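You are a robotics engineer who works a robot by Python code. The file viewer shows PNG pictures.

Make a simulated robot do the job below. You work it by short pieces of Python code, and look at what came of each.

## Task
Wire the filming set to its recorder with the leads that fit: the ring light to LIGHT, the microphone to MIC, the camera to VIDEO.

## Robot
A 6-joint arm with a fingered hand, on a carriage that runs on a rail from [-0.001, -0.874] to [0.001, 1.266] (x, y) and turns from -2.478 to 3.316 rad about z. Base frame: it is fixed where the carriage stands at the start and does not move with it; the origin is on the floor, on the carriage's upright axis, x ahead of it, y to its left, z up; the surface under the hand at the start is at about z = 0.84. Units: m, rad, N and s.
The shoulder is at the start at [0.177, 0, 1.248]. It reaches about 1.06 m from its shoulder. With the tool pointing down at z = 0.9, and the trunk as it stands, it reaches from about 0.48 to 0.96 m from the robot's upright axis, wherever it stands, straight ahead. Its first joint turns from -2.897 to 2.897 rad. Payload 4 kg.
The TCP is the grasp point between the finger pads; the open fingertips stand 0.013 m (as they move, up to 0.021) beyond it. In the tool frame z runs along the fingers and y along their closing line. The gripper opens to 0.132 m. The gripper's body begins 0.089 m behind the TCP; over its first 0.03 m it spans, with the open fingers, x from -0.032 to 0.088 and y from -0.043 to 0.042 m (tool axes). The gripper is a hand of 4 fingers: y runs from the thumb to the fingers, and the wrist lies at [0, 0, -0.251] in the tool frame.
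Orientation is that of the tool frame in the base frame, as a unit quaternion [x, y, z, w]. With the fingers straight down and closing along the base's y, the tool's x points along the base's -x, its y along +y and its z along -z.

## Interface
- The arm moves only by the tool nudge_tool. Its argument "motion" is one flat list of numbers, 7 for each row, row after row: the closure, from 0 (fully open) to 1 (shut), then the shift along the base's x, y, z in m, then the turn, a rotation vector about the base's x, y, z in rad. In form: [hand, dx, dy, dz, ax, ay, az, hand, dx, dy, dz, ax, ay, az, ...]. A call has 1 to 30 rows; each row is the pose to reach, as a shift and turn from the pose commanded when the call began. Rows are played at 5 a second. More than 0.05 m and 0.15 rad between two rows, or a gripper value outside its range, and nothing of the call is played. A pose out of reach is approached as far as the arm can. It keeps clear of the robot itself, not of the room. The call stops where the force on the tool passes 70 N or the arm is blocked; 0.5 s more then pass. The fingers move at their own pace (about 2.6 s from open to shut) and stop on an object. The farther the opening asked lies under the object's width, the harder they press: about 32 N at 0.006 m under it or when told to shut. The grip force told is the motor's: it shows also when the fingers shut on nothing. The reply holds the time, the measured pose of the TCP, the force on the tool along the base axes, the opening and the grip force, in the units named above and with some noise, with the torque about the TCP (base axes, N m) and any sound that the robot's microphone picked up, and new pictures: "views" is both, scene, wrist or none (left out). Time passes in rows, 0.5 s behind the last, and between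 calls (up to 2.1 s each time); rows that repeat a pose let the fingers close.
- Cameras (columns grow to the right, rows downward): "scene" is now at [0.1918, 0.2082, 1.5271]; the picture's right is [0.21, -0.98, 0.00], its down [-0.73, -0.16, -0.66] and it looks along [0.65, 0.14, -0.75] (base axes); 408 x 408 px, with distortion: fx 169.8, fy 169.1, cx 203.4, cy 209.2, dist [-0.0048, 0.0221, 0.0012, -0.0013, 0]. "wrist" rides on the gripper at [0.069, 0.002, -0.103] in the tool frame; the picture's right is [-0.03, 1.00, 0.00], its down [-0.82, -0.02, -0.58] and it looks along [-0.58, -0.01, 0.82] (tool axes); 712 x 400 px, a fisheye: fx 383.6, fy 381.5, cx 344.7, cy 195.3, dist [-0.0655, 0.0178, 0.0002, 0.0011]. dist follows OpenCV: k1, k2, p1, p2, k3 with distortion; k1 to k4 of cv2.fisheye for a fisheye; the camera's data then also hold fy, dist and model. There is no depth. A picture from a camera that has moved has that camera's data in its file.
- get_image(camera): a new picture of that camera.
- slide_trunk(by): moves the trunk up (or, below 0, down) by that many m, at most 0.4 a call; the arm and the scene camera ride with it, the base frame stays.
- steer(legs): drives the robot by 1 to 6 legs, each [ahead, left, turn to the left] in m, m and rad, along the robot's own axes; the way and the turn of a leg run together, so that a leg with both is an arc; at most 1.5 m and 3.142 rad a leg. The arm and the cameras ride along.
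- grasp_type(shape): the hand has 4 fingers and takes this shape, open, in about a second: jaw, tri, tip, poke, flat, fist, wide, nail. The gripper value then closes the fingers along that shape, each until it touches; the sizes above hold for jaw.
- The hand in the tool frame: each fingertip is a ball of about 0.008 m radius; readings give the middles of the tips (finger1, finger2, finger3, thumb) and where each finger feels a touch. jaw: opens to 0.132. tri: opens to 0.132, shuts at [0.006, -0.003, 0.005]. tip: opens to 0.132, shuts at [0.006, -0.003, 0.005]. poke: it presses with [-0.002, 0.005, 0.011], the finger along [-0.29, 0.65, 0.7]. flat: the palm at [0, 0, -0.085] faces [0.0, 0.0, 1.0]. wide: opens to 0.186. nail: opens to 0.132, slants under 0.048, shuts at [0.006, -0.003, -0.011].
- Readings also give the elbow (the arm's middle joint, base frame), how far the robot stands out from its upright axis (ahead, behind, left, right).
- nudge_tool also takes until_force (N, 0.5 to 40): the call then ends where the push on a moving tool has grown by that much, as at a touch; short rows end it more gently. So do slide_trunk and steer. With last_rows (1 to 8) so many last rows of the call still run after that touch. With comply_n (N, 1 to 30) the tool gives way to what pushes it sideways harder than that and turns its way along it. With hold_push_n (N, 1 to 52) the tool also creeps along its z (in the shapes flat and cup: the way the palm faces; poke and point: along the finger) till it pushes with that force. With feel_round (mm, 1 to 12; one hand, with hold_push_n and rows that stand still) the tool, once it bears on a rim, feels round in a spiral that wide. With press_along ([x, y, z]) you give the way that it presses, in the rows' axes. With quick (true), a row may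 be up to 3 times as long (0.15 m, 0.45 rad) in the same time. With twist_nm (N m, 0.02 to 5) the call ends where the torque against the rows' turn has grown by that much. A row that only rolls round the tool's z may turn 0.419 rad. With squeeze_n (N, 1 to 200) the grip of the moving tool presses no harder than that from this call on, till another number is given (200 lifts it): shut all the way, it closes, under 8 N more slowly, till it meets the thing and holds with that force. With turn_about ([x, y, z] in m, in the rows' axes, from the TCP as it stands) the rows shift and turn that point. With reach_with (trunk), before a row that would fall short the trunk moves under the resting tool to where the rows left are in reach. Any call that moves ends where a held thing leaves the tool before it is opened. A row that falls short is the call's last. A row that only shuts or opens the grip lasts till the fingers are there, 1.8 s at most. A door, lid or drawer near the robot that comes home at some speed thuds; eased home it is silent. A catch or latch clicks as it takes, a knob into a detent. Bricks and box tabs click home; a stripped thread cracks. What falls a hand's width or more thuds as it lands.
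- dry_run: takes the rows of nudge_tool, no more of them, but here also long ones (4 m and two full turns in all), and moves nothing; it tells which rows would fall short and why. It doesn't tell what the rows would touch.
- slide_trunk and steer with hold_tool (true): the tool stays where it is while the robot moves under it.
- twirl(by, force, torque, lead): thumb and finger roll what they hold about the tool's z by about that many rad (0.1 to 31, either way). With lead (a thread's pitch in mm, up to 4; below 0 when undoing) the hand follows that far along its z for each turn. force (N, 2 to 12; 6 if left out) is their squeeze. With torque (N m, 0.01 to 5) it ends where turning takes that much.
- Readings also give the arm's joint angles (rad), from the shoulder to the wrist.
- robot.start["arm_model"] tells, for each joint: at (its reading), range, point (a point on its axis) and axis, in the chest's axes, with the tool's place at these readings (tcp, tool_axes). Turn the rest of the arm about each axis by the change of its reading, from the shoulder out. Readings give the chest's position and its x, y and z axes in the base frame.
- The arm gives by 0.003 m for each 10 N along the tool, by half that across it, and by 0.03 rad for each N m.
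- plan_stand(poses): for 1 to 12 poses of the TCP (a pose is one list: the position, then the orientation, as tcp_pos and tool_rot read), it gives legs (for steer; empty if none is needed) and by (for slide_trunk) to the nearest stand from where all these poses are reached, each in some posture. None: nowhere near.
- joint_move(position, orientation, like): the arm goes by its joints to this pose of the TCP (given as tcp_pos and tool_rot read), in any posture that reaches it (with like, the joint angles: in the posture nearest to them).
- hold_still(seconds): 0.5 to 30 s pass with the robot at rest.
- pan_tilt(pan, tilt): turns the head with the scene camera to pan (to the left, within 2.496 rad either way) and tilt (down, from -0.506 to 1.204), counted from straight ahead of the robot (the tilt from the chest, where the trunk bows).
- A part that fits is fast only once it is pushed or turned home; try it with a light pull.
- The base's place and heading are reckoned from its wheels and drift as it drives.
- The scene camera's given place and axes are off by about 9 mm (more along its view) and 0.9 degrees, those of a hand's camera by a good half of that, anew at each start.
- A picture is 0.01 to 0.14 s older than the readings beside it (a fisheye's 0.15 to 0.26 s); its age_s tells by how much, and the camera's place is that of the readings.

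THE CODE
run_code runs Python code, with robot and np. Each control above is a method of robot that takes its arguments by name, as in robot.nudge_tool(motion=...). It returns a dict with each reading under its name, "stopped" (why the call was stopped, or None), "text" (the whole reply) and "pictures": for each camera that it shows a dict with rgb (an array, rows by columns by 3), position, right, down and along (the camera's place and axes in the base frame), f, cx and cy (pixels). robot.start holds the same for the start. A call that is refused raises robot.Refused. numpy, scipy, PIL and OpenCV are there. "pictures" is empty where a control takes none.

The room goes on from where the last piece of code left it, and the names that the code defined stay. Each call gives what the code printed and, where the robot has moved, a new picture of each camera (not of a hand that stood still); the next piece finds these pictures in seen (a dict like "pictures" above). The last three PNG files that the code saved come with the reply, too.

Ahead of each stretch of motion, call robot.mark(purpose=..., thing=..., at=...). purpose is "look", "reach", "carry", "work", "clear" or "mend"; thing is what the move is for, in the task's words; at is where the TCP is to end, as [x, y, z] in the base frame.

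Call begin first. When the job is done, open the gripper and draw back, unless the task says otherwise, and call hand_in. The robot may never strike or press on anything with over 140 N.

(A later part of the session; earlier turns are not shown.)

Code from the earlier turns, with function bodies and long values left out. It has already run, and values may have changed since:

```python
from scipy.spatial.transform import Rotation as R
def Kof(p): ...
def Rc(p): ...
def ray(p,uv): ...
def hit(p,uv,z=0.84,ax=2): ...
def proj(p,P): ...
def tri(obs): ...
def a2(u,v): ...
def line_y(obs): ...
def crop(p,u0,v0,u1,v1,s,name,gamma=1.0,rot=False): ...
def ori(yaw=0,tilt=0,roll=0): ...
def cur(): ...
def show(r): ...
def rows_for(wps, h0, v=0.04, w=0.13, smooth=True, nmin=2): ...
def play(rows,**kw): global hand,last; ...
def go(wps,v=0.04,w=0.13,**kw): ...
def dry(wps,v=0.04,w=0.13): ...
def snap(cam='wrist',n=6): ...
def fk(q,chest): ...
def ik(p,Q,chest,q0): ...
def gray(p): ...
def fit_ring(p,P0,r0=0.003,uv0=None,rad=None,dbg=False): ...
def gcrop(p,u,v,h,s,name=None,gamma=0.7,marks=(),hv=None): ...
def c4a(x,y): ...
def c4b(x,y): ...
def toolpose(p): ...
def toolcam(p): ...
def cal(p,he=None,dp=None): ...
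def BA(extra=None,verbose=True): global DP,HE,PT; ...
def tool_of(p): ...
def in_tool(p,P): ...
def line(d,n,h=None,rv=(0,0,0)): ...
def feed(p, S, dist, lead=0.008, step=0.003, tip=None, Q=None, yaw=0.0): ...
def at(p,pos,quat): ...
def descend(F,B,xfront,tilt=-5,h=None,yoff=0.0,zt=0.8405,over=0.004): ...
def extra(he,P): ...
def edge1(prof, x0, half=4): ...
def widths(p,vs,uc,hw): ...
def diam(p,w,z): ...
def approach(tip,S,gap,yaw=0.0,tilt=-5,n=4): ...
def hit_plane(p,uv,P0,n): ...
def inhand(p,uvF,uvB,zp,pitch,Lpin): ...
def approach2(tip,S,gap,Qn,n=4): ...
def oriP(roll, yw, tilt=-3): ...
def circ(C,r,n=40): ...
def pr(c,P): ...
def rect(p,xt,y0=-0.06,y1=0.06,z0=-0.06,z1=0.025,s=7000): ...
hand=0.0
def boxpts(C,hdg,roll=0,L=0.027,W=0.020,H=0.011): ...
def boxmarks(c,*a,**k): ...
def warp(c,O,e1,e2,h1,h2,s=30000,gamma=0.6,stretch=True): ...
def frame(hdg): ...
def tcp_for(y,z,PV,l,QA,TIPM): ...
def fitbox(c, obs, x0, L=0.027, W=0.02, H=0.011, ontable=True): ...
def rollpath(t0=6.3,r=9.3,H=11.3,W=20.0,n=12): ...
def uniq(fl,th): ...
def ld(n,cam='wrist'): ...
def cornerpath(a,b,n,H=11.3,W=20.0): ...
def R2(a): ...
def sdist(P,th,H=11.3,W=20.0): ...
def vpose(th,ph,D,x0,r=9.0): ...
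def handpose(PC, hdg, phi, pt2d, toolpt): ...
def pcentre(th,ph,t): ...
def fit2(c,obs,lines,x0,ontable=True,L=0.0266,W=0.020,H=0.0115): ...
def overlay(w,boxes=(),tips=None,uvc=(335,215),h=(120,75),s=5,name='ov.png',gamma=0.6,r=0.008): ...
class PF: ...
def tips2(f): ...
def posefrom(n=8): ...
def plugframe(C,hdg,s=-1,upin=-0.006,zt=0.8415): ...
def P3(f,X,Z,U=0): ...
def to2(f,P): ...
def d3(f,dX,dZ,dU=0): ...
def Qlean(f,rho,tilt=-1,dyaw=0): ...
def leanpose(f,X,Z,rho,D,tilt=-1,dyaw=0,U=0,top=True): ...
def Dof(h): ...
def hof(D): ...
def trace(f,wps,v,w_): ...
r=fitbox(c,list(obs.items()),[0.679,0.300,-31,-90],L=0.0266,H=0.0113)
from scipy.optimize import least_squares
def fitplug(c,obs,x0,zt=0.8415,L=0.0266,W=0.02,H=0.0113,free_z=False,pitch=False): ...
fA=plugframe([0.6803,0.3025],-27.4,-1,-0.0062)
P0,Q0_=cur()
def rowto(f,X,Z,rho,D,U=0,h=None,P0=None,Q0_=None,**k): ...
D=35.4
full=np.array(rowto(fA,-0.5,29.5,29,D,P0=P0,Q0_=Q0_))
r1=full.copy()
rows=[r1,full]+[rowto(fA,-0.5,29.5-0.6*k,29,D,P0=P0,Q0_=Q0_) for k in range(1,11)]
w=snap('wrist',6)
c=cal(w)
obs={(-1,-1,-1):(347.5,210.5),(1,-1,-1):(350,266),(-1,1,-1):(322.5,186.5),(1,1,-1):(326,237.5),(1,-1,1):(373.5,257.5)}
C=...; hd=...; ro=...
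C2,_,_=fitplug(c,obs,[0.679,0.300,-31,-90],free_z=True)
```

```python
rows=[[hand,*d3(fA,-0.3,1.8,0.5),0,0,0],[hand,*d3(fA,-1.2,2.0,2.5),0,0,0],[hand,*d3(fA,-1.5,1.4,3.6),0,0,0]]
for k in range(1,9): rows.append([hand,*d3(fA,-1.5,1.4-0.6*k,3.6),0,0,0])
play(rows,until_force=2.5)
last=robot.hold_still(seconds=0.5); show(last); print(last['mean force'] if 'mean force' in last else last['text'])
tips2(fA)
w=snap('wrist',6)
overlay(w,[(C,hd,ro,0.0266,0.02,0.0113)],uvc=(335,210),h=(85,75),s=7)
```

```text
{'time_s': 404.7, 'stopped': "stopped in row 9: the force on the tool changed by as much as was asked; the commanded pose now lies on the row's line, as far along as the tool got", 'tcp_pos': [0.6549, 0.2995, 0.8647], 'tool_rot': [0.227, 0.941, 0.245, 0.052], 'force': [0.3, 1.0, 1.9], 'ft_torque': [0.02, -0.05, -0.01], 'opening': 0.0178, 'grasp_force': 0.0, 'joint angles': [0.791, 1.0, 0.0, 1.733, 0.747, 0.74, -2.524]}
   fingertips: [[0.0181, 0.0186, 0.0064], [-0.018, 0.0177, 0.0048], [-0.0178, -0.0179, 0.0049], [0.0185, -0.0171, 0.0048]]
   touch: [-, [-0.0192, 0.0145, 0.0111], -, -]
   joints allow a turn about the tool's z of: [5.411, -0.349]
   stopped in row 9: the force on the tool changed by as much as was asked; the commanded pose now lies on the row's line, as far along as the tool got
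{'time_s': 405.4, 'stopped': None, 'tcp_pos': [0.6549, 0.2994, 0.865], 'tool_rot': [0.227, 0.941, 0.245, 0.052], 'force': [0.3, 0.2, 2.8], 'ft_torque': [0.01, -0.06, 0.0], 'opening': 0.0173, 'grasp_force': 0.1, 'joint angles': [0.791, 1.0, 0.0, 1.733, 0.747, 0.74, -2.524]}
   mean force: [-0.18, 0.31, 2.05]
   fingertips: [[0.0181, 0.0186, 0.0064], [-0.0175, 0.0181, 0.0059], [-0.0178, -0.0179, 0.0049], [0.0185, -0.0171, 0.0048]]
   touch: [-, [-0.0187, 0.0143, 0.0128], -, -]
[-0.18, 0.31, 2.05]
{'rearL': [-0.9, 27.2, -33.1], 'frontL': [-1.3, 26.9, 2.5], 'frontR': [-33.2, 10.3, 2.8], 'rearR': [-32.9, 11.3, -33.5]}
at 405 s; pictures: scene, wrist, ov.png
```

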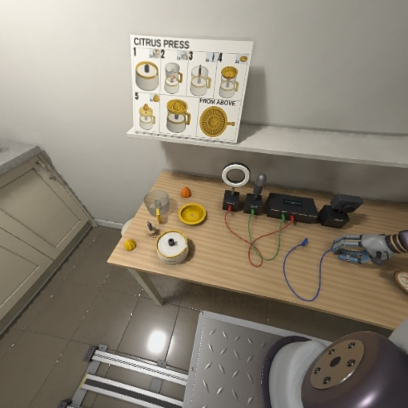

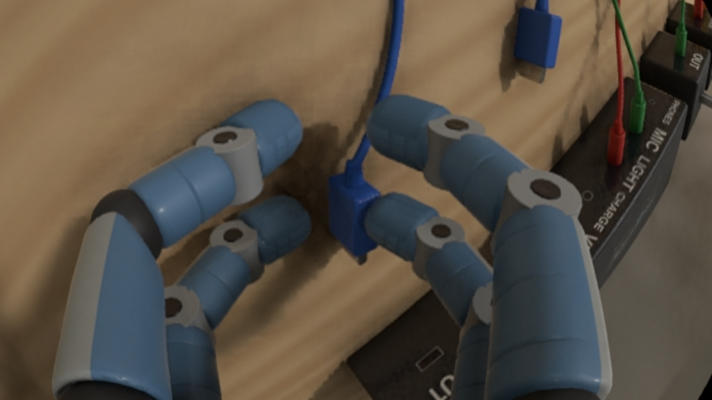

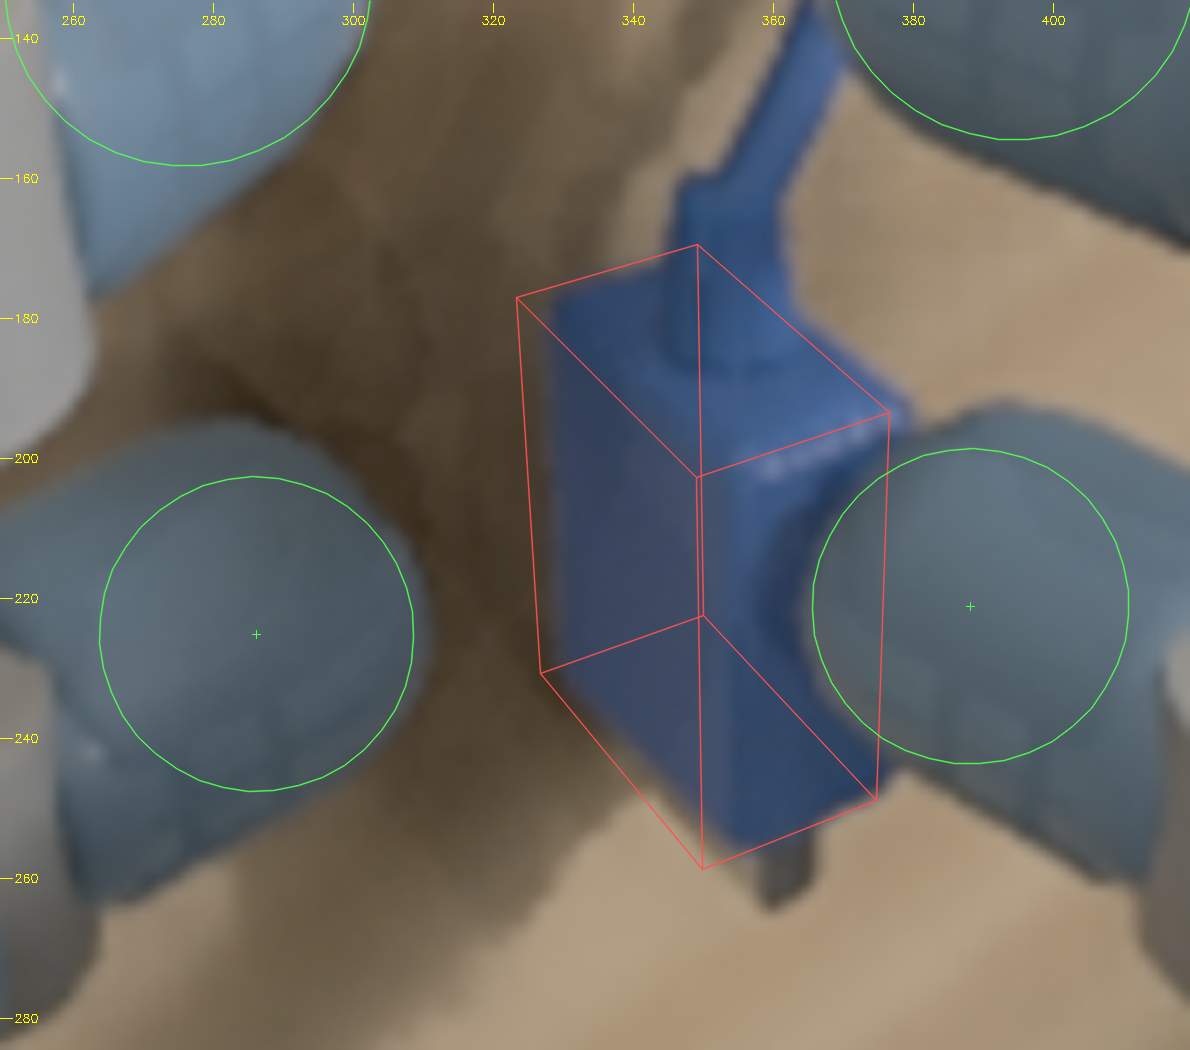

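```python
rp=7.7
def padc(th,b):
    t=np.radians(th); return np.array([20*np.sin(t)-b*np.cos(t)+rp*np.sin(t),20*np.cos(t)+b*np.sin(t)+rp*np.cos(t)])
def relrow(f,dX,dZ,rho0,rho,D,h=None,top=True,dU=0):
    Pa,Qa,_=leanpose(f,0,0,rho0,D,top=top); Pb,Qb,_=leanpose(f,dX,dZ,rho,D,top=top,U=dU)
    return [hand if h is None else h,*(Pb-Pa),*(Qb*Qa.inv()).as_rotvec()]
def phase1(f,b0=1.5,th1=45,rho0=29,rho1=26,D=35.4,pre=0.5,n=13):
    rows=[]; c0=padc(0,b0)
    for k in range(1,n+1):
        s=k/n; th=th1*s; rho=rho0+(rho1-rho0)*s**2
        b=b0+rp*np.radians(th-(rho0-rho)); d=padc(th,b)-c0
        rows.append(relrow(f,d[0],d[1]-pre*min(1,2*s),rho0,rho,D))
        print(round(th),round(b,1),d.round(1),'low Z %.1f'%(27.7+d[1]-pre-D*np.sin(np.radians(rho))))
    return rows
rows=phase1(fA)
robot.mark(purpose='work',thing='blue lead, plug for the camera: roll it flat',at=[float(x) for x in (cur()[0]+np.array(rows[-1][1:4])).round(4)])
play(rows+[rows[-1]])
tips2(fA)
w=snap('wrist',6)
overlay(w,[],uvc=(335,210),h=(85,75),s=7)
```

```text
3 2.0 [1.2 0.1] low Z 10.1
7 2.4 [2.4 0.1] low Z 10.2
10 2.9 [3.7 0.1] low Z 10.2
14 3.3 [ 4.9 -0. ] low Z 10.2
17 3.8 [ 6.1 -0.1] low Z 10.1
21 4.2 [ 7.4 -0.3] low Z 10.1
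24 4.6 [ 8.6 -0.5] low Z 10.0
28 5.1 [ 9.9 -0.8] low Z 9.8
31 5.5 [11.1 -1.2] low Z 9.7
35 5.9 [12.4 -1.5] low Z 9.5
38 6.3 [13.6 -2. ] low Z 9.2
42 6.7 [14.8 -2.5] low Z 8.9
45 7.1 [16.  -3.1] low Z 8.6
{'time_s': 408.6, 'stopped': None, 'tcp_pos': [0.6633, 0.3148, 0.8621], 'tool_rot': [0.23, 0.947, 0.221, 0.045], 'force': [1.2, 0.0, 2.1], 'ft_torque': [-0.01, -0.04, 0.02], 'opening': 0.0175, 'grasp_force': 0.1, 'joint angles': [0.74, 0.984, 0.0, 1.763, 0.737, 0.674, -2.475]}
   fingertips: [[0.0181, 0.0186, 0.0064], [-0.0183, 0.0173, 0.0055], [-0.0178, -0.0179, 0.0049], [0.0185, -0.0171, 0.0048]]
   touch: [-, [-0.0175, 0.0096, 0.0081], [-0.0196, -0.0109, 0.0102], -]
   joints allow a turn about the tool's z of: [5.411, -0.524]
{'rearL': [16.9, 23.3, -32.7], 'frontL': [15.5, 23.0, 3.7], 'frontR': [-16.4, 8.0, 3.1], 'rearR': [-15.9, 9.1, -33.2]}
at 409 s; pictures: scene, wrist, ov.png
```

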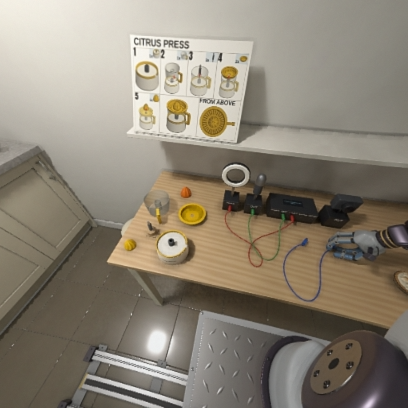

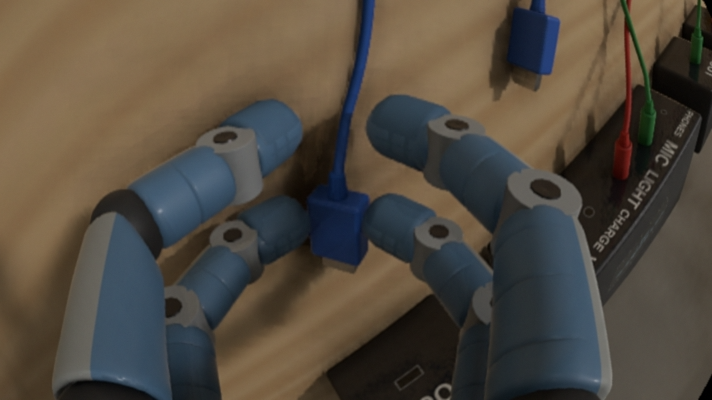

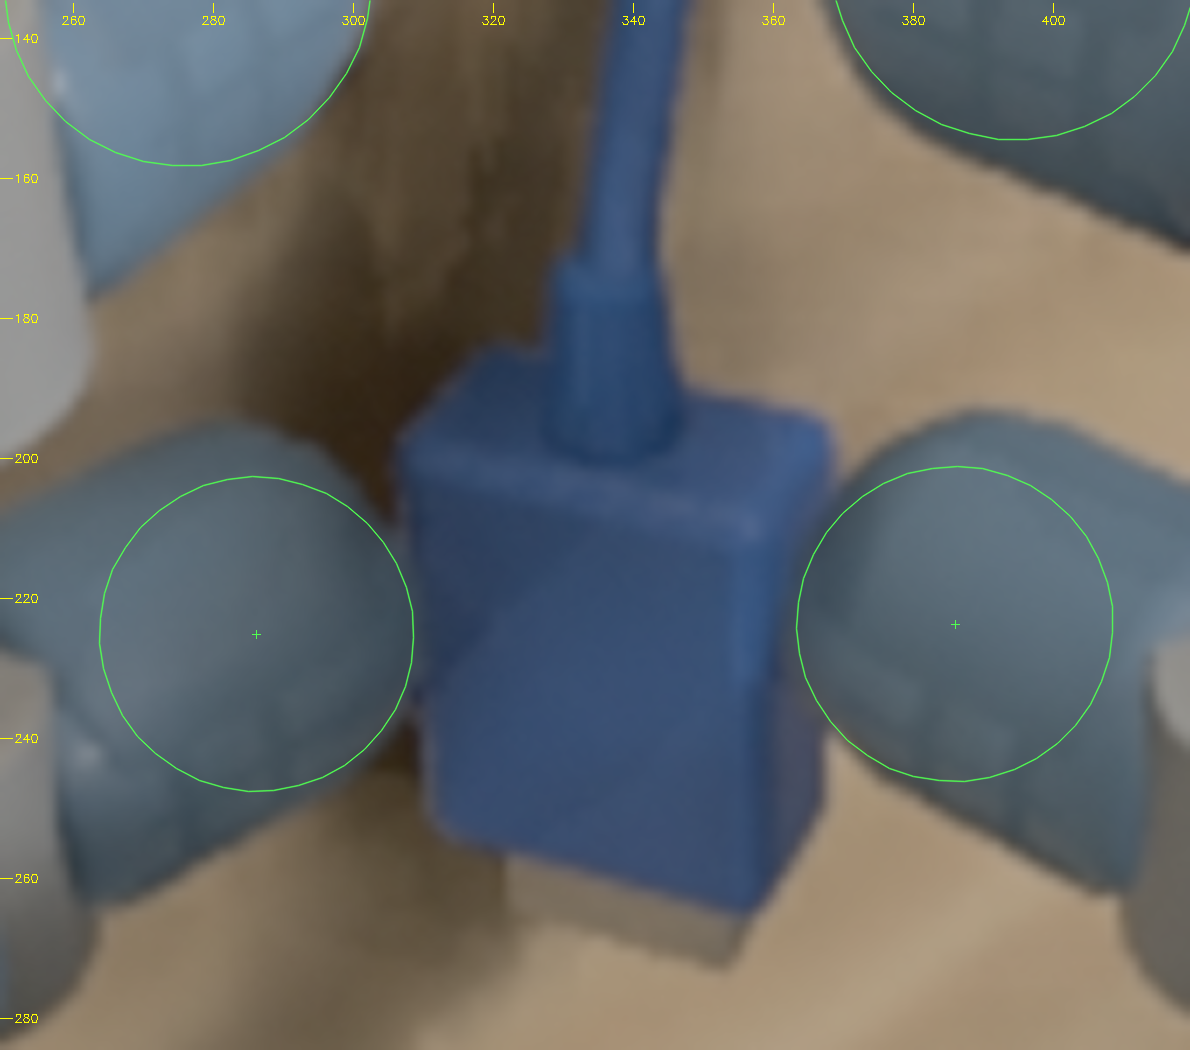

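```python
def phase2(f,rho0=26,D=35.4,h=0.90,n=13,zend=1.0,xs=8):
    rows=[relrow(f,0,0,rho0,rho0,D,h=h,top=False),relrow(f,0.2,-0.1,rho0,rho0-0.6,D,h=h,top=False)]
    nl=lambda r:9.4*np.cos(np.radians(r))-2*np.sin(np.radians(r))
    for k in range(1,n+1):
        s=k/n; rho=(rho0-0.6)*(1-s)
        dz=(nl(rho)-nl(rho0))/(nl(0)-nl(rho0))*zend-0.3*np.sin(np.pi*s)
        rows.append(relrow(f,0.2+(xs-0.2)*s,dz,rho0,rho,D,h=h,top=False))
    return rows
rows=phase2(fA)
robot.mark(purpose='work',thing='blue lead, plug for the camera: roll it flat',at=[float(x) for x in (cur()[0]+np.array(rows[-1][1:4])).round(4)])
play(rows+[rows[-1]],squeeze_n=4)
tips2(fA)
w=snap('wrist',6)
overlay(w,[],uvc=(335,210),h=(85,75),s=7)
```

```text
{'time_s': 412.5, 'stopped': None, 'tcp_pos': [0.67, 0.3242, 0.861], 'tool_rot': [0.238, 0.971, -0.001, -0.002], 'force': [-2.2, -0.3, 16.0], 'ft_torque': [-0.27, -0.21, -0.04], 'opening': 0.012, 'grasp_force': 0.0, 'joint angles': [0.518, 0.911, 0.0, 1.848, -0.009, 0.386, -1.593]}
   fingertips: [[0.0183, 0.0151, 0.0047], [-0.0187, 0.0136, 0.0048], [-0.0182, -0.016, 0.0051], [0.0183, -0.0146, 0.0056]]
   touch: [-, [-0.0179, 0.0097, 0.0082], [-0.0177, -0.0127, 0.0111], -]
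   joints allow a turn about the tool's z of: [4.538, -1.396]
{'rearL': [24.0, 14.8, -31.2], 'frontL': [22.4, 14.6, 5.8], 'frontR': [-7.2, 14.4, 5.2], 'rearR': [-5.7, 14.0, -31.3]}
at 412 s; pictures: scene, wrist, ov.png
```

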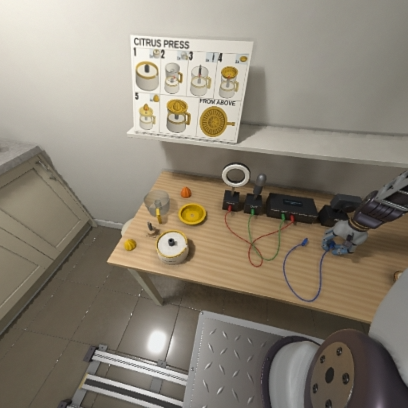

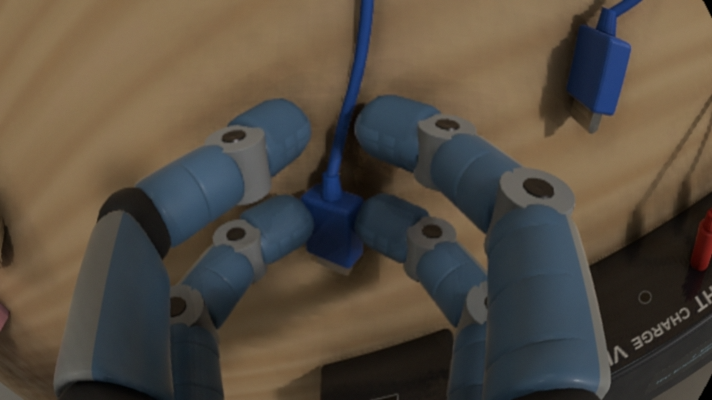

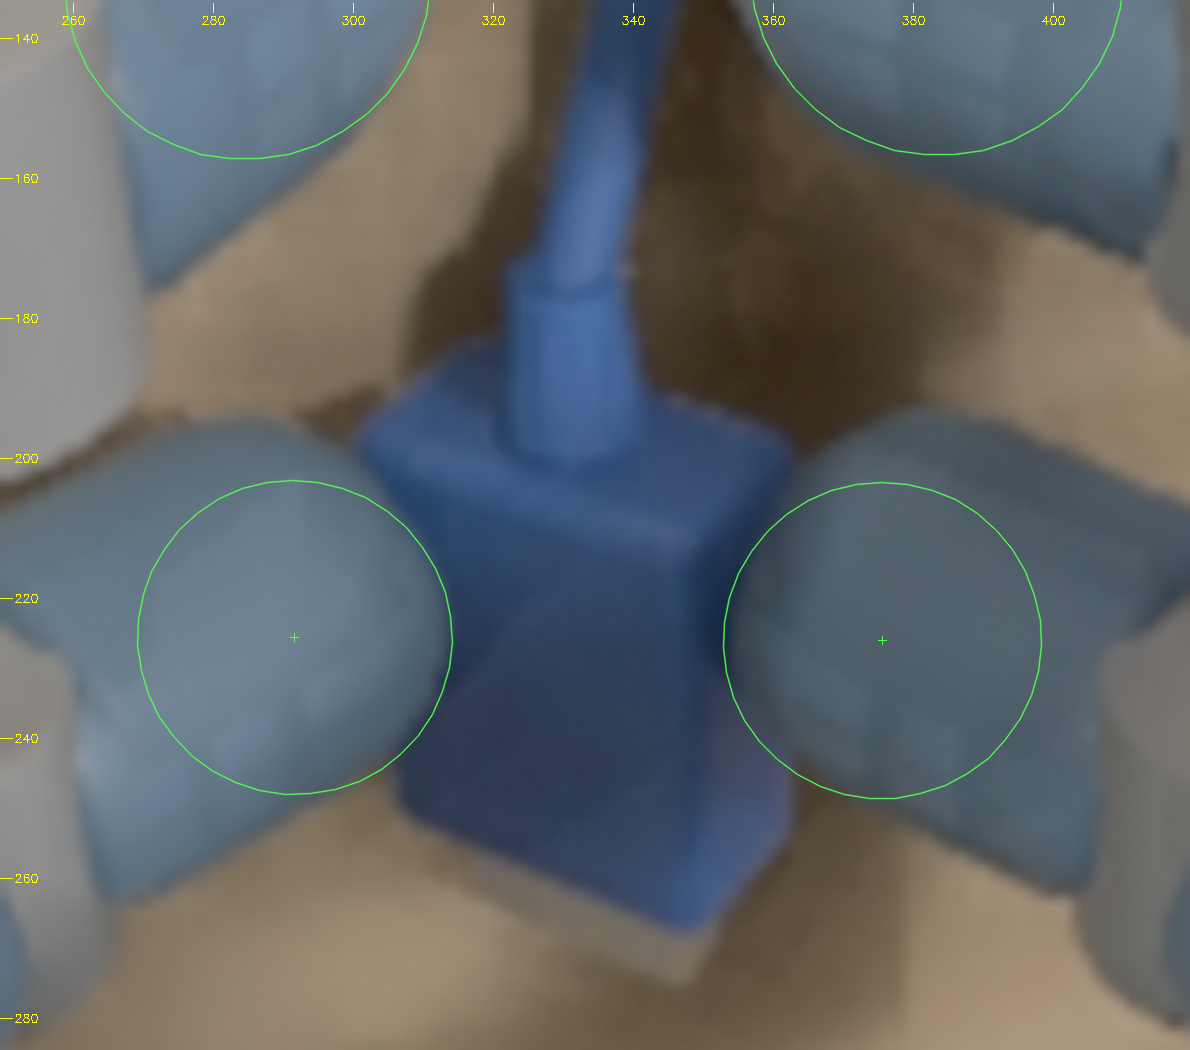

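```python
c=cal(w)
obs={(-1,1,-1):(300,197.5),(-1,-1,-1):(347.5,212.5),(1,1,-1):(306,250.5),(1,-1,-1):(348.5,269),(-1,-1,1):(364,198),(1,-1,1):(362.5,253),(-1,1,1):(317,183)}
for kw in [dict(zt=0.8415),dict(zt=0.840),dict(free_z=True),dict(free_z=True,pitch=True)]:
    C,hd,ro=fitplug(c,obs,[0.685,0.315,-28,-150],**kw); print(to2(fA,C))
C,hd,ro=fitplug(c,obs,[0.685,0.315,-28,-150],free_z=True)
for p in boxpts(C,hd,ro,0.0266,0.02,0.0113): print(to2(fA,p).round(1))
overlay(w,[(C,hd,ro,0.0266,0.02,0.0113)],uvc=(335,220),h=(70,60),s=8)
```

```text
C [0.6879 0.3123 0.8515] hdg -27.9 roll -148.7 pitch 0.0 maxres 1.6
[ 6.5015 10.0189  8.4347]
C [0.6889 0.3116 0.85  ] hdg -27.9 roll -148.8 pitch 0.0 maxres 1.7
[6.4229 8.5147 9.6144]
C [0.6899 0.311  0.8485] hdg -28.0 roll -148.8 pitch 0.0 maxres 1.7
[ 6.3412  6.9519 10.8411]
C [0.6905 0.3107 0.8478] hdg -28.1 roll -148.8 pitch -1.5 maxres 1.0
[ 6.2932  6.2547 11.4804]
C [0.6899 0.311  0.8485] hdg -28.0 roll -148.8 pitch 0.0 maxres 1.7
[12.1 17.  -2.4]
[18.   7.3 -2.3]
[-5.   6.6 -2.6]
[ 0.8 -3.1 -2.5]
[11.8 17.  24.2]
[17.7  7.3 24.3]
[-5.3  6.6 24. ]
[ 0.6 -3.1 24.1]
at 412 s; pictures: ov.png
```

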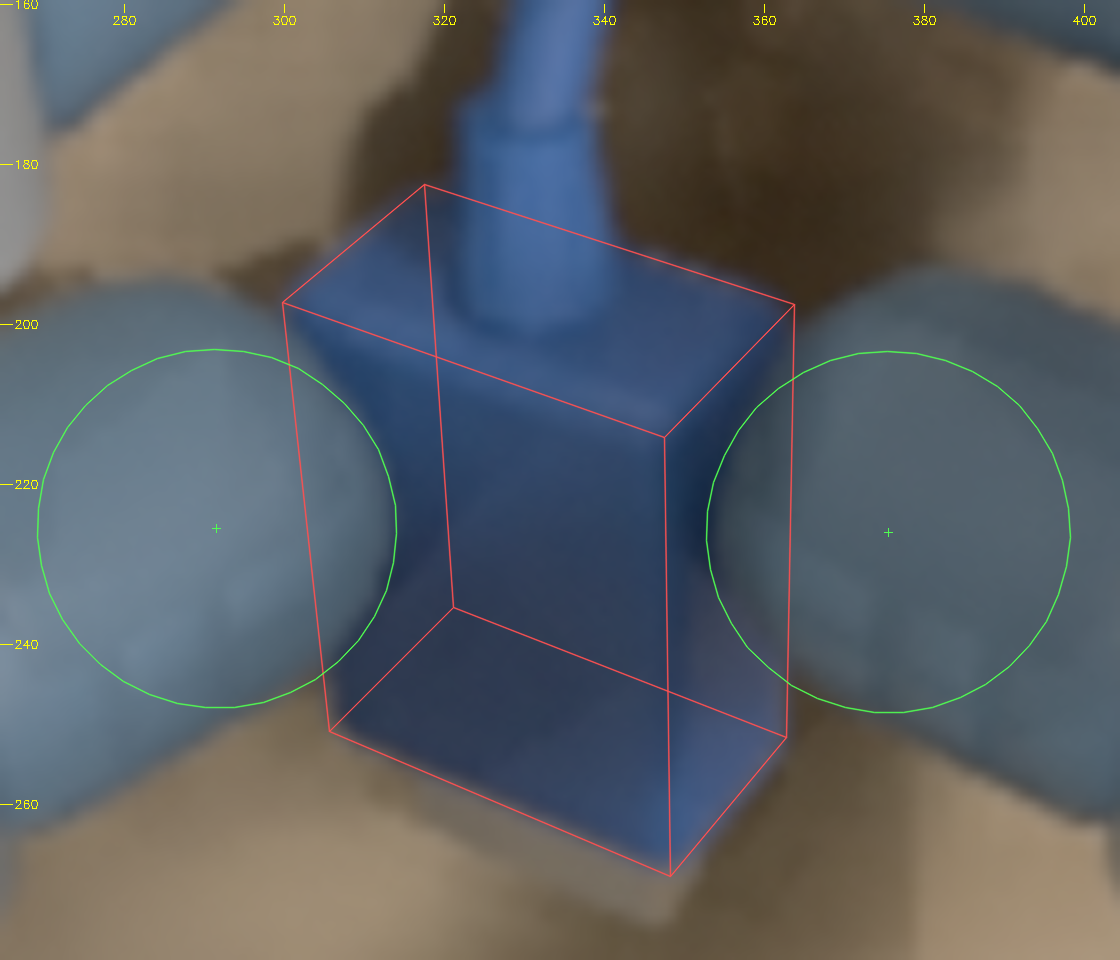

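```python
rp=7.75; rc_=0.8; Wd,Hd=20.0,11.3
def plugpts(th):
    t=np.radians(th); a=np.array([np.sin(t),np.cos(t)]); b=np.array([-np.cos(t),np.sin(t)])
    return a,b
def sdist(p,th,x):   # distance of point p from plug at roll th, pivot centre at (x,rc_)
    a,b=plugpts(th); d=np.array(p)-np.array([x,rc_]); s,t=d@a,d@b
    ds=max(0-s,s-(Wd-2*rc_),0); dt=max(0-t,t-(Hd-2*rc_),0); return np.hypot(ds,dt)-rc_,s+rc_,t+rc_
from scipy.optimize import brentq
def xtouch(Z,th,side):
    xs=np.linspace(side*45,-side*10,221)
    for i in range(1,len(xs)):
        if sdist((xs[i],Z),th,0)[0]<rp: return brentq(lambda x:sdist((x,Z),th,0)[0]-rp,xs[i-1],xs[i])
    return np.nan
ths=np.arange(25,91,5)
print('Zlow Ztop  D needed for th=',ths)
for Zl in (8.2,9.4):
  for Zt in (25,23.5,22,20.5,19,17.5,16,14,12,9.5):
    D=[np.hypot(xtouch(Zt,t,1)-xtouch(Zl,t,-1),Zt-Zl) for t in ths]
    print(Zl,Zt,'rho%3.0f'%np.degrees(np.arcsin((Zt-Zl)/35.5)),np.round(D,1))
```

```text
Zlow Ztop  D needed for th= [25 30 35 40 45 50 55 60 65 70 75 80 85 90]
8.2 25 rho 28 [33.1 33.1 33.3 33.5 33.8 34.1 34.4 34.3 33.5  nan  nan  nan  nan  nan]
8.2 23.5 rho 26 [34.1 34.6 34.4 34.4 34.4 34.5 34.7 34.8 34.6 33.8  nan  nan  nan  nan]
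8.2 22 rho 23 [34.6 35.3 35.6 35.4 35.1 35.  35.  35.1 35.1 34.8 33.8 31.   nan  nan]
8.2 20.5 rho 20 [34.7 35.6 36.2 36.3 36.  35.6 35.4 35.3 35.3 35.3 34.8 33.7 30.7  nan]
8.2 19 rho 18 [34.6 35.7 36.4 36.8 36.8 36.3 35.9 35.6 35.5 35.4 35.3 34.7 33.5 29.9]
8.2 17.5 rho 15 [34.3 35.5 36.5 37.1 37.3 37.1 36.5 36.  35.7 35.5 35.5 35.3 34.6 33.2]
8.2 16 rho 13 [33.8 35.2 36.2 37.  37.5 37.6 37.2 36.5 36.  35.7 35.5 35.5 35.2 34.4]
8.2 14 rho  9 [32.8 34.4 35.7 36.7 37.4 37.8 37.7 37.3 36.6 36.  35.7 35.5 35.5 35.2]
8.2 12 rho  6 [31.6 33.1 34.7 36.  37.  37.6 37.9 37.8 37.2 36.5 35.9 35.6 35.5 35.6]
8.2 9.5 rho  2 [30.2 31.5 32.9 34.4 35.8 36.9 37.5 37.8 37.7 37.2 36.4 35.8 35.5 35.5]
9.4 25 rho 26 [32.  32.1 32.4 32.7 33.1 33.4 33.8 33.7 33.   nan  nan  nan  nan  nan]
9.4 23.5 rho 23 [33.1 33.6 33.6 33.6 33.7 33.9 34.1 34.4 34.2 33.4  nan  nan  nan  nan]
9.4 22 rho 21 [33.6 34.4 34.8 34.7 34.5 34.5 34.5 34.6 34.8 34.5 33.6 30.6  nan  nan]
9.4 20.5 rho 18 [33.8 34.8 35.5 35.7 35.4 35.2 35.  35.  35.  35.  34.6 33.5 30.3  nan]
9.4 19 rho 16 [33.7 34.9 35.8 36.3 36.3 35.9 35.6 35.3 35.2 35.2 35.1 34.6 33.2 29.5]
9.4 17.5 rho 13 [33.4 34.8 35.8 36.5 36.9 36.7 36.2 35.8 35.5 35.4 35.4 35.1 34.4 32.9]
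9.4 16 rho 11 [33.  34.4 35.7 36.6 37.1 37.2 36.9 36.3 35.9 35.6 35.5 35.4 35.  34.1]
9.4 14 rho  7 [32.  33.7 35.1 36.3 37.1 37.5 37.6 37.2 36.5 36.  35.7 35.5 35.4 35.1]
9.4 12 rho  4 [30.9 32.5 34.2 35.6 36.7 37.4 37.8 37.7 37.2 36.5 36.  35.7 35.5 35.5]
9.4 9.5 rho  0 [29.6 31.  32.5 34.1 35.6 36.8 37.5 37.9 37.8 37.3 36.6 36.  35.6 35.5]
at 412 s; pictures: none, as the robot has not moved
```

```python
def rot2(p,a):
    a=np.radians(a); return np.array([p[0]*np.cos(a)-p[1]*np.sin(a),p[0]*np.sin(a)+p[1]*np.cos(a)])
Lo0=np.array([-8,17.3]); rows=[]; n=8
for k in range(1,n+1):
    s=k/n; a=22.4*(0.5-0.5*np.cos(np.pi*s)); defl=np.interp(s,[0,0.25,0.75,1],[8.4,4.0,3.5,4.6])
    Lo=rot2(Lo0,a); d=Lo-Lo0+np.array([0,8.4-defl])
    rows.append(relrow(fA,d[0],d[1],0,a,29.6,top=False)); print(round(a,1),d.round(1))
rl=list(rows[-1]); rows.append(list(rl)); rl[0]=0.854; rows+= [rl,rl]
robot.mark(purpose='mend',thing='blue lead, plug for the camera: roll it flat',at=[float(x) for x in (cur()[0]+np.array(rows[-1][1:4])).round(4)])
play(rows)
tips2(fA)
w=snap('wrist',6)
overlay(w,[],uvc=(335,210),h=(85,75),s=7)
```

```text
0.9 [-0.3  2.1]
3.3 [-1.   3.9]
6.9 [-2.   3.4]
11.2 [-3.2  2.8]
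15.5 [-4.3  2. ]
19.1 [-5.2  1.3]
21.5 [-5.8  0.2]
22.4 [-6.  -0.6]
{'time_s': 415.4, 'stopped': None, 'tcp_pos': [0.6655, 0.3175, 0.8605], 'tool_rot': [0.231, 0.954, 0.189, 0.039], 'force': [0.0, -0.9, 1.5], 'ft_torque': [-0.01, -0.01, -0.04], 'opening': 0.0184, 'grasp_force': 0.1, 'joint angles': [0.71, 0.969, 0.0, 1.784, 0.689, 0.611, -2.416]}
   mean force: [-0.64, -0.47, 4.23]
   fingertips: [[0.0186, 0.0175, 0.0051], [-0.0184, 0.0176, 0.0062], [-0.0182, -0.0192, 0.0051], [0.0174, -0.0166, 0.0051]]
   touch: [-, [-0.0183, 0.0106, 0.0085], [-0.0226, -0.0168, 0.0136], [0.0143, -0.0192, 0.0133]]
   joints allow a turn about the tool's z of: [5.411, -0.524]
{'rearL': [18.9, 21.1, -32.5], 'frontL': [19.6, 19.7, 4.5], 'frontR': [-14.9, 6.8, 4.3], 'rearR': [-12.7, 8.2, -31.3]}
at 416 s; pictures: scene, wrist, ov.png
```

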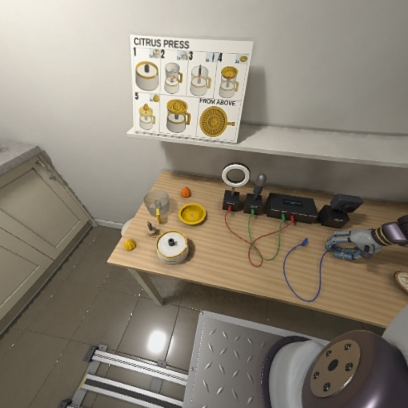

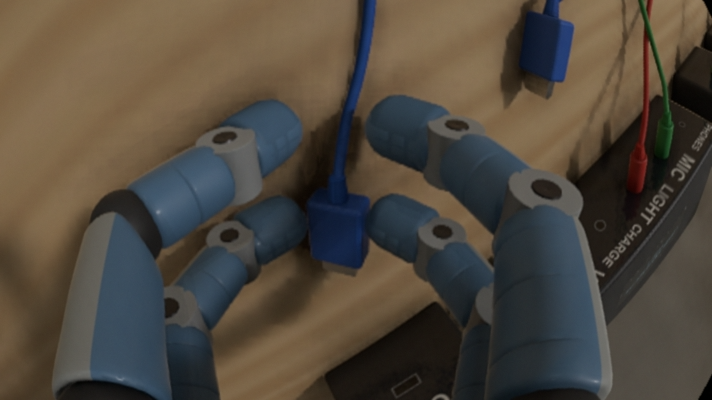

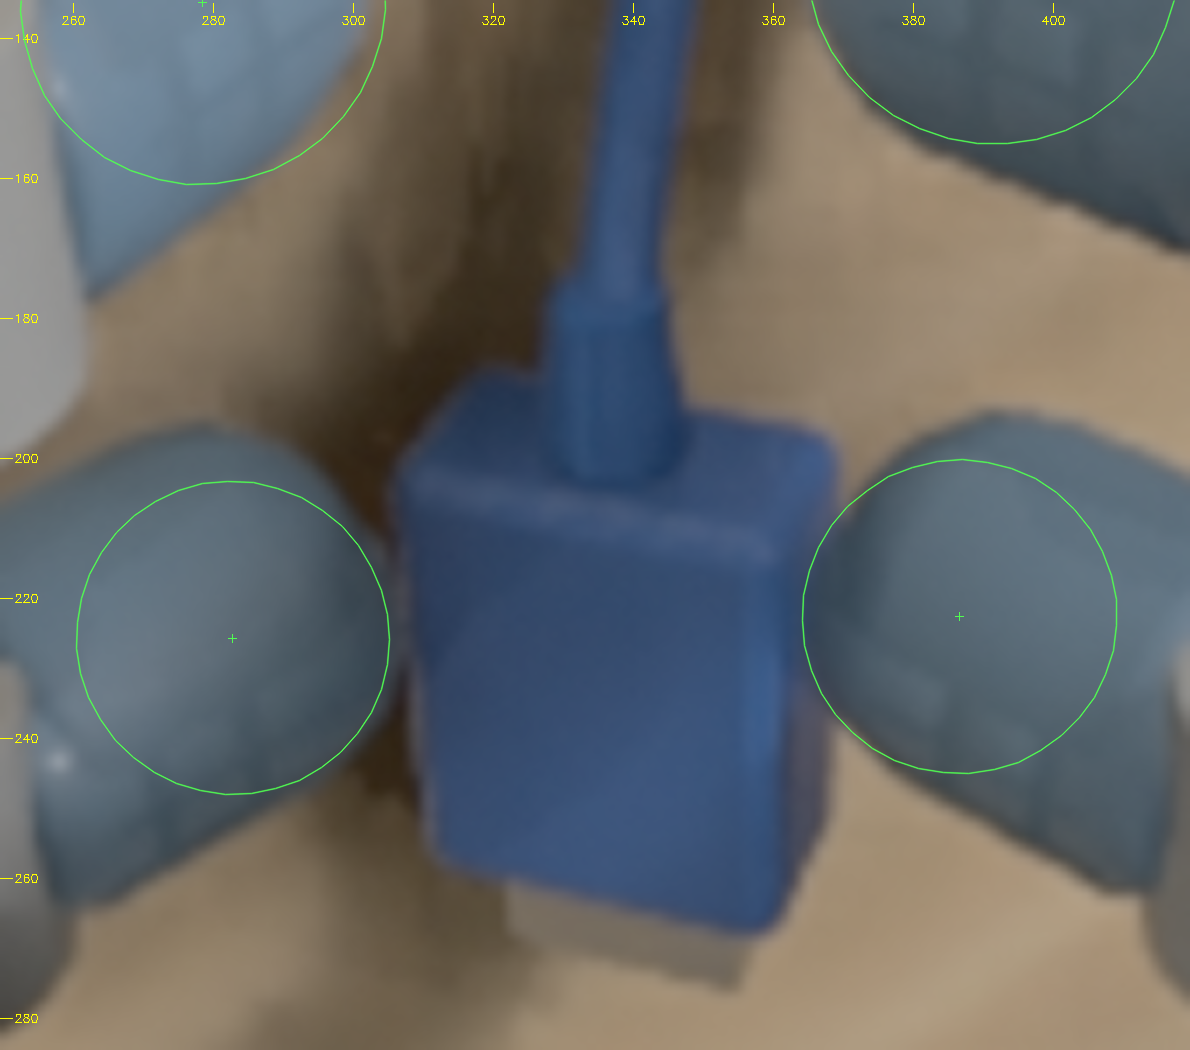

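```python
c=cal(w)
obs={(-1,1,-1):(305.5,202),(-1,-1,-1):(360,212.5),(1,1,-1):(310.5,257),(1,-1,-1):(359.5,269.5),(-1,-1,1):(370,196),(1,-1,1):(368,252),(-1,1,1):(318,185.5)}
for kw in [dict(zt=0.8415),dict(free_z=True),dict(free_z=True,pitch=True)]:
    C,hd,ro=fitplug(c,obs,[0.685,0.315,-28,-150],**kw); print(to2(fA,C))
C,hd,ro=fitplug(c,obs,[0.685,0.315,-28,-150],zt=0.8405)
for p in boxpts(C,hd,ro,0.0266,0.02,0.0113): print(to2(fA,p).round(1))
overlay(w,[(C,hd,ro,0.0266,0.02,0.0113)],uvc=(335,220),h=(70,60),s=8)
```

```text
C [0.6859 0.3094 0.8524] hdg -28.1 roll -137.4 pitch 0.0 maxres 1.1
[ 3.0495 10.9297  8.003 ]
C [0.6875 0.3093 0.8507] hdg -28.3 roll -137.5 pitch 0.0 maxres 1.0
[3.6833 9.1896 9.4303]
C [0.6878 0.3093 0.8504] hdg -28.5 roll -137.4 pitch -0.7 maxres 0.7
[3.8012 8.8826 9.7241]
C [0.6868 0.3093 0.8514] hdg -28.2 roll -137.4 pitch 0.0 maxres 0.8
[ 7.1 20.9 -4.4]
[14.8 12.5 -4.3]
[-7.6  7.3 -4.6]
[ 0.1 -1.  -4.5]
[ 6.8 20.9 22.2]
[14.4 12.5 22.3]
[-8.   7.3 22. ]
[-0.3 -1.  22.1]
at 416 s; pictures: ov.png
```

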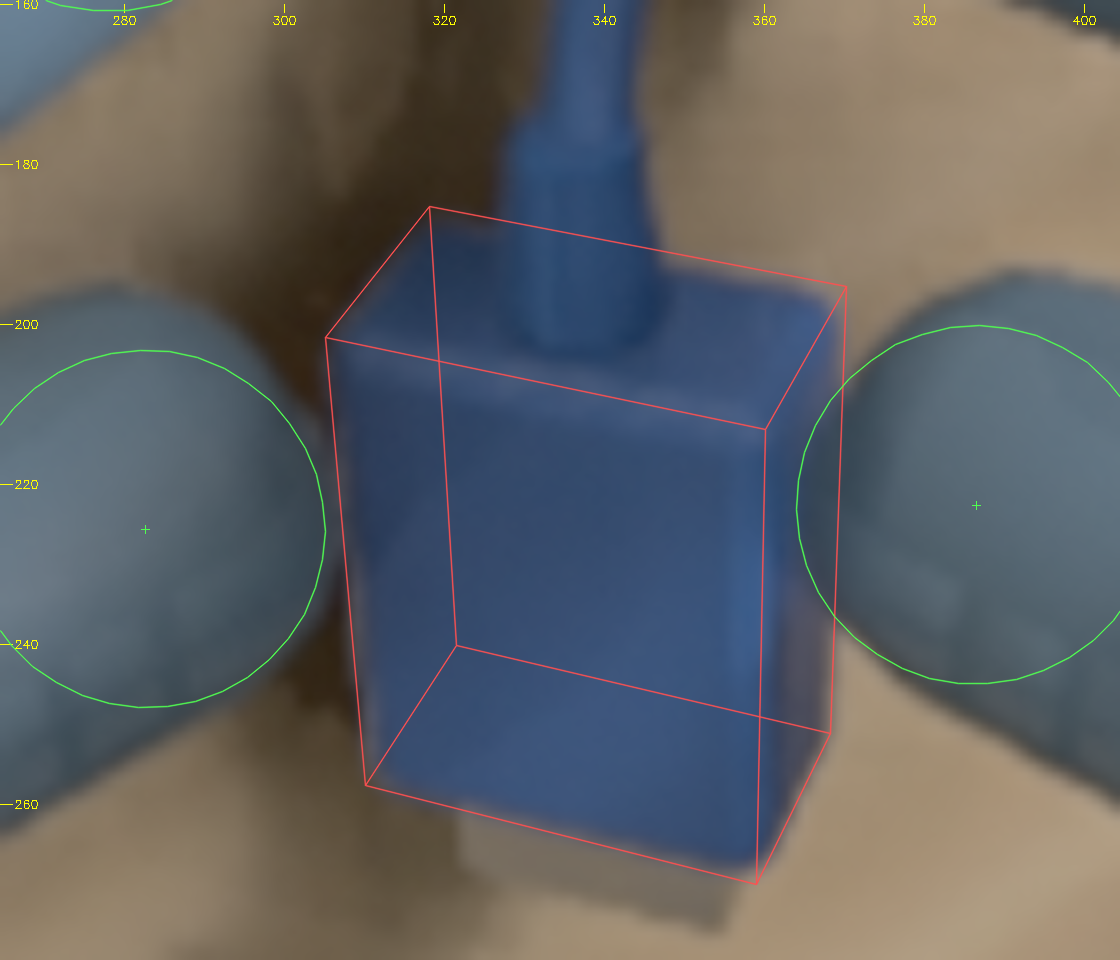

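```python
nl=lambda r:8.7*np.cos(np.radians(r))-2.4*np.sin(np.radians(r))
rows=[]
for rho in [21,19.3,17.5,15.5,13.5,12,11]:
    dz=min(1,(22.4-rho)/3)*1.5+nl(rho)-nl(22.4); dx=5.6*(22.4-rho)/22.4
    rows.append(relrow(fA,dx,dz,22.4,rho,36,top=False)); print(rho,round(dx,1),round(dz,1))
robot.mark(purpose='work',thing='blue lead, plug for the camera: roll it flat',at=[float(x) for x in (cur()[0]+np.array(rows[-1][1:4])).round(4)])
play(rows)
tips2(fA)
w=snap('wrist',6)
overlay(w,[],uvc=(335,220),h=(70,60),s=8)
```

```text
21 0.3 0.8
19.3 0.8 1.8
17.5 1.2 1.9
15.5 1.7 2.1
13.5 2.2 2.3
12 2.6 2.4
11 2.8 2.5
{'time_s': 417.6, 'stopped': None, 'tcp_pos': [0.6663, 0.3213, 0.8583], 'tool_rot': [0.235, 0.967, 0.095, 0.015], 'force': [-0.2, -0.6, 1.6], 'ft_torque': [-0.06, -0.03, -0.05], 'opening': 0.0191, 'grasp_force': 0.0, 'joint angles': [0.616, 0.932, 0.0, 1.824, 0.428, 0.464, -2.094]}
   fingertips: [[0.0186, 0.0175, 0.0051], [-0.0184, 0.0176, 0.0062], [-0.0179, -0.0176, 0.0049], [0.0174, -0.0166, 0.0051]]
   touch: [-, [-0.0187, 0.0122, 0.0078], [-0.0177, -0.0105, 0.0055], -]
   joints allow a turn about the tool's z of: [5.061, -0.873]
{'rearL': [22.7, 15.4, -33.6], 'frontL': [23.1, 13.8, 3.4], 'frontR': [-11.7, 8.4, 2.9], 'rearR': [-10.8, 8.9, -32.4]}
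at 419 s; pictures: scene, wrist, ov.png
```

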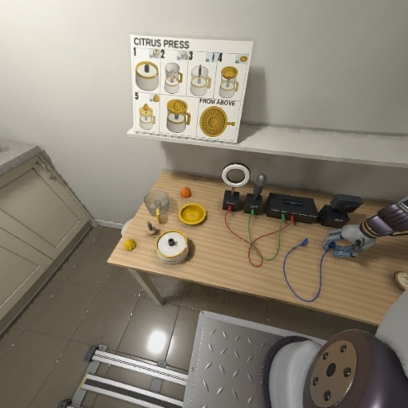

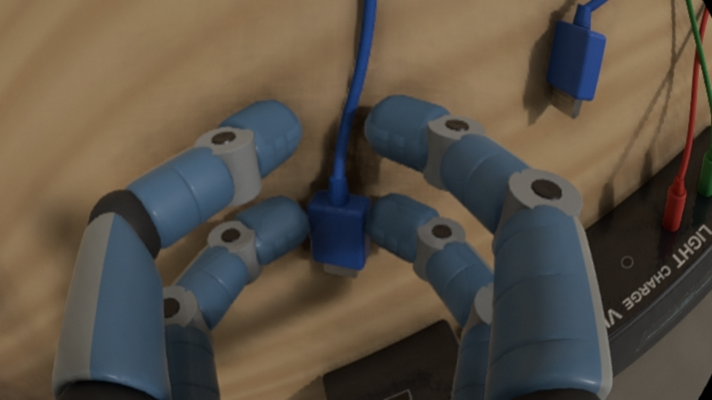

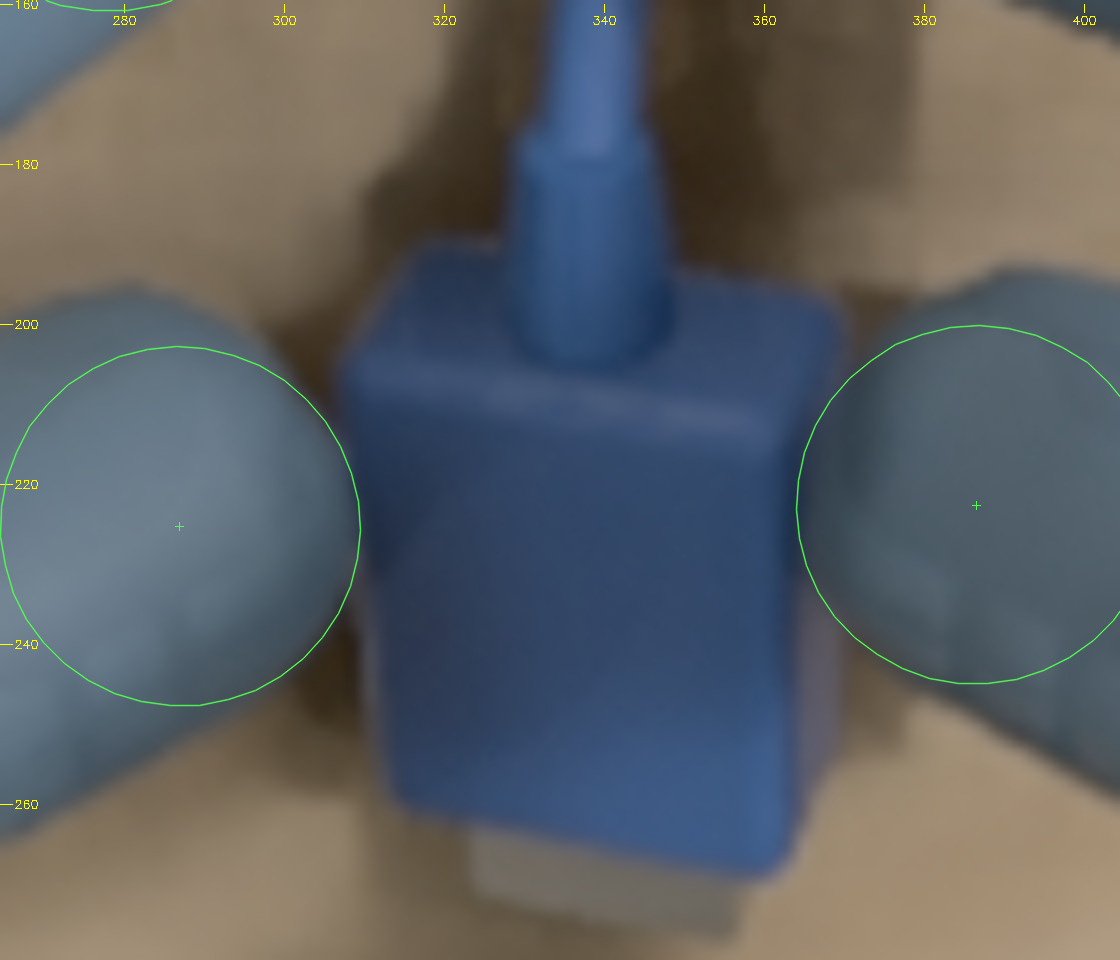

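```python
rows=[]
for rho in [9.8,8,6,4,2,0.7,0]:
    s=(11-rho)/11; dz=nl(rho)-nl(11)-0.6*s; dx=2.8*s
    rows.append(relrow(fA,dx,dz,11,rho,36,top=False))
robot.mark(purpose='work',thing='blue lead, plug for the camera: roll it flat',at=[float(x) for x in (cur()[0]+np.array(rows[-1][1:4])).round(4)])
play(rows)
tips2(fA)
w=snap('wrist',6)
overlay(w,[],uvc=(335,220),h=(70,60),s=8)
```

```text
{'time_s': 420.3, 'stopped': None, 'tcp_pos': [0.6683, 0.3245, 0.8557], 'tool_rot': [0.237, 0.972, -0.001, -0.007], 'force': [0.1, -0.9, 0.5], 'ft_torque': [-0.04, 0.02, -0.01], 'opening': 0.019, 'grasp_force': 0.0, 'joint angles': [0.52, 0.923, 0.0, 1.843, -0.009, 0.389, -1.599]}
   fingertips: [[0.0186, 0.0175, 0.0051], [-0.0174, 0.0166, 0.0045], [-0.0179, -0.0176, 0.0049], [0.0174, -0.0166, 0.0051]]
   touch: [-, [-0.0183, 0.011, 0.0048], [-0.0189, -0.0099, 0.0042], -]
   joints allow a turn about the tool's z of: [4.538, -1.396]
{'rearL': [25.8, 9.3, -33.2], 'frontL': [24.9, 9.4, 2.8], 'frontR': [-9.3, 9.2, 3.3], 'rearR': [-8.3, 9.4, -32.0]}
at 421 s; pictures: scene, wrist, ov.png
```

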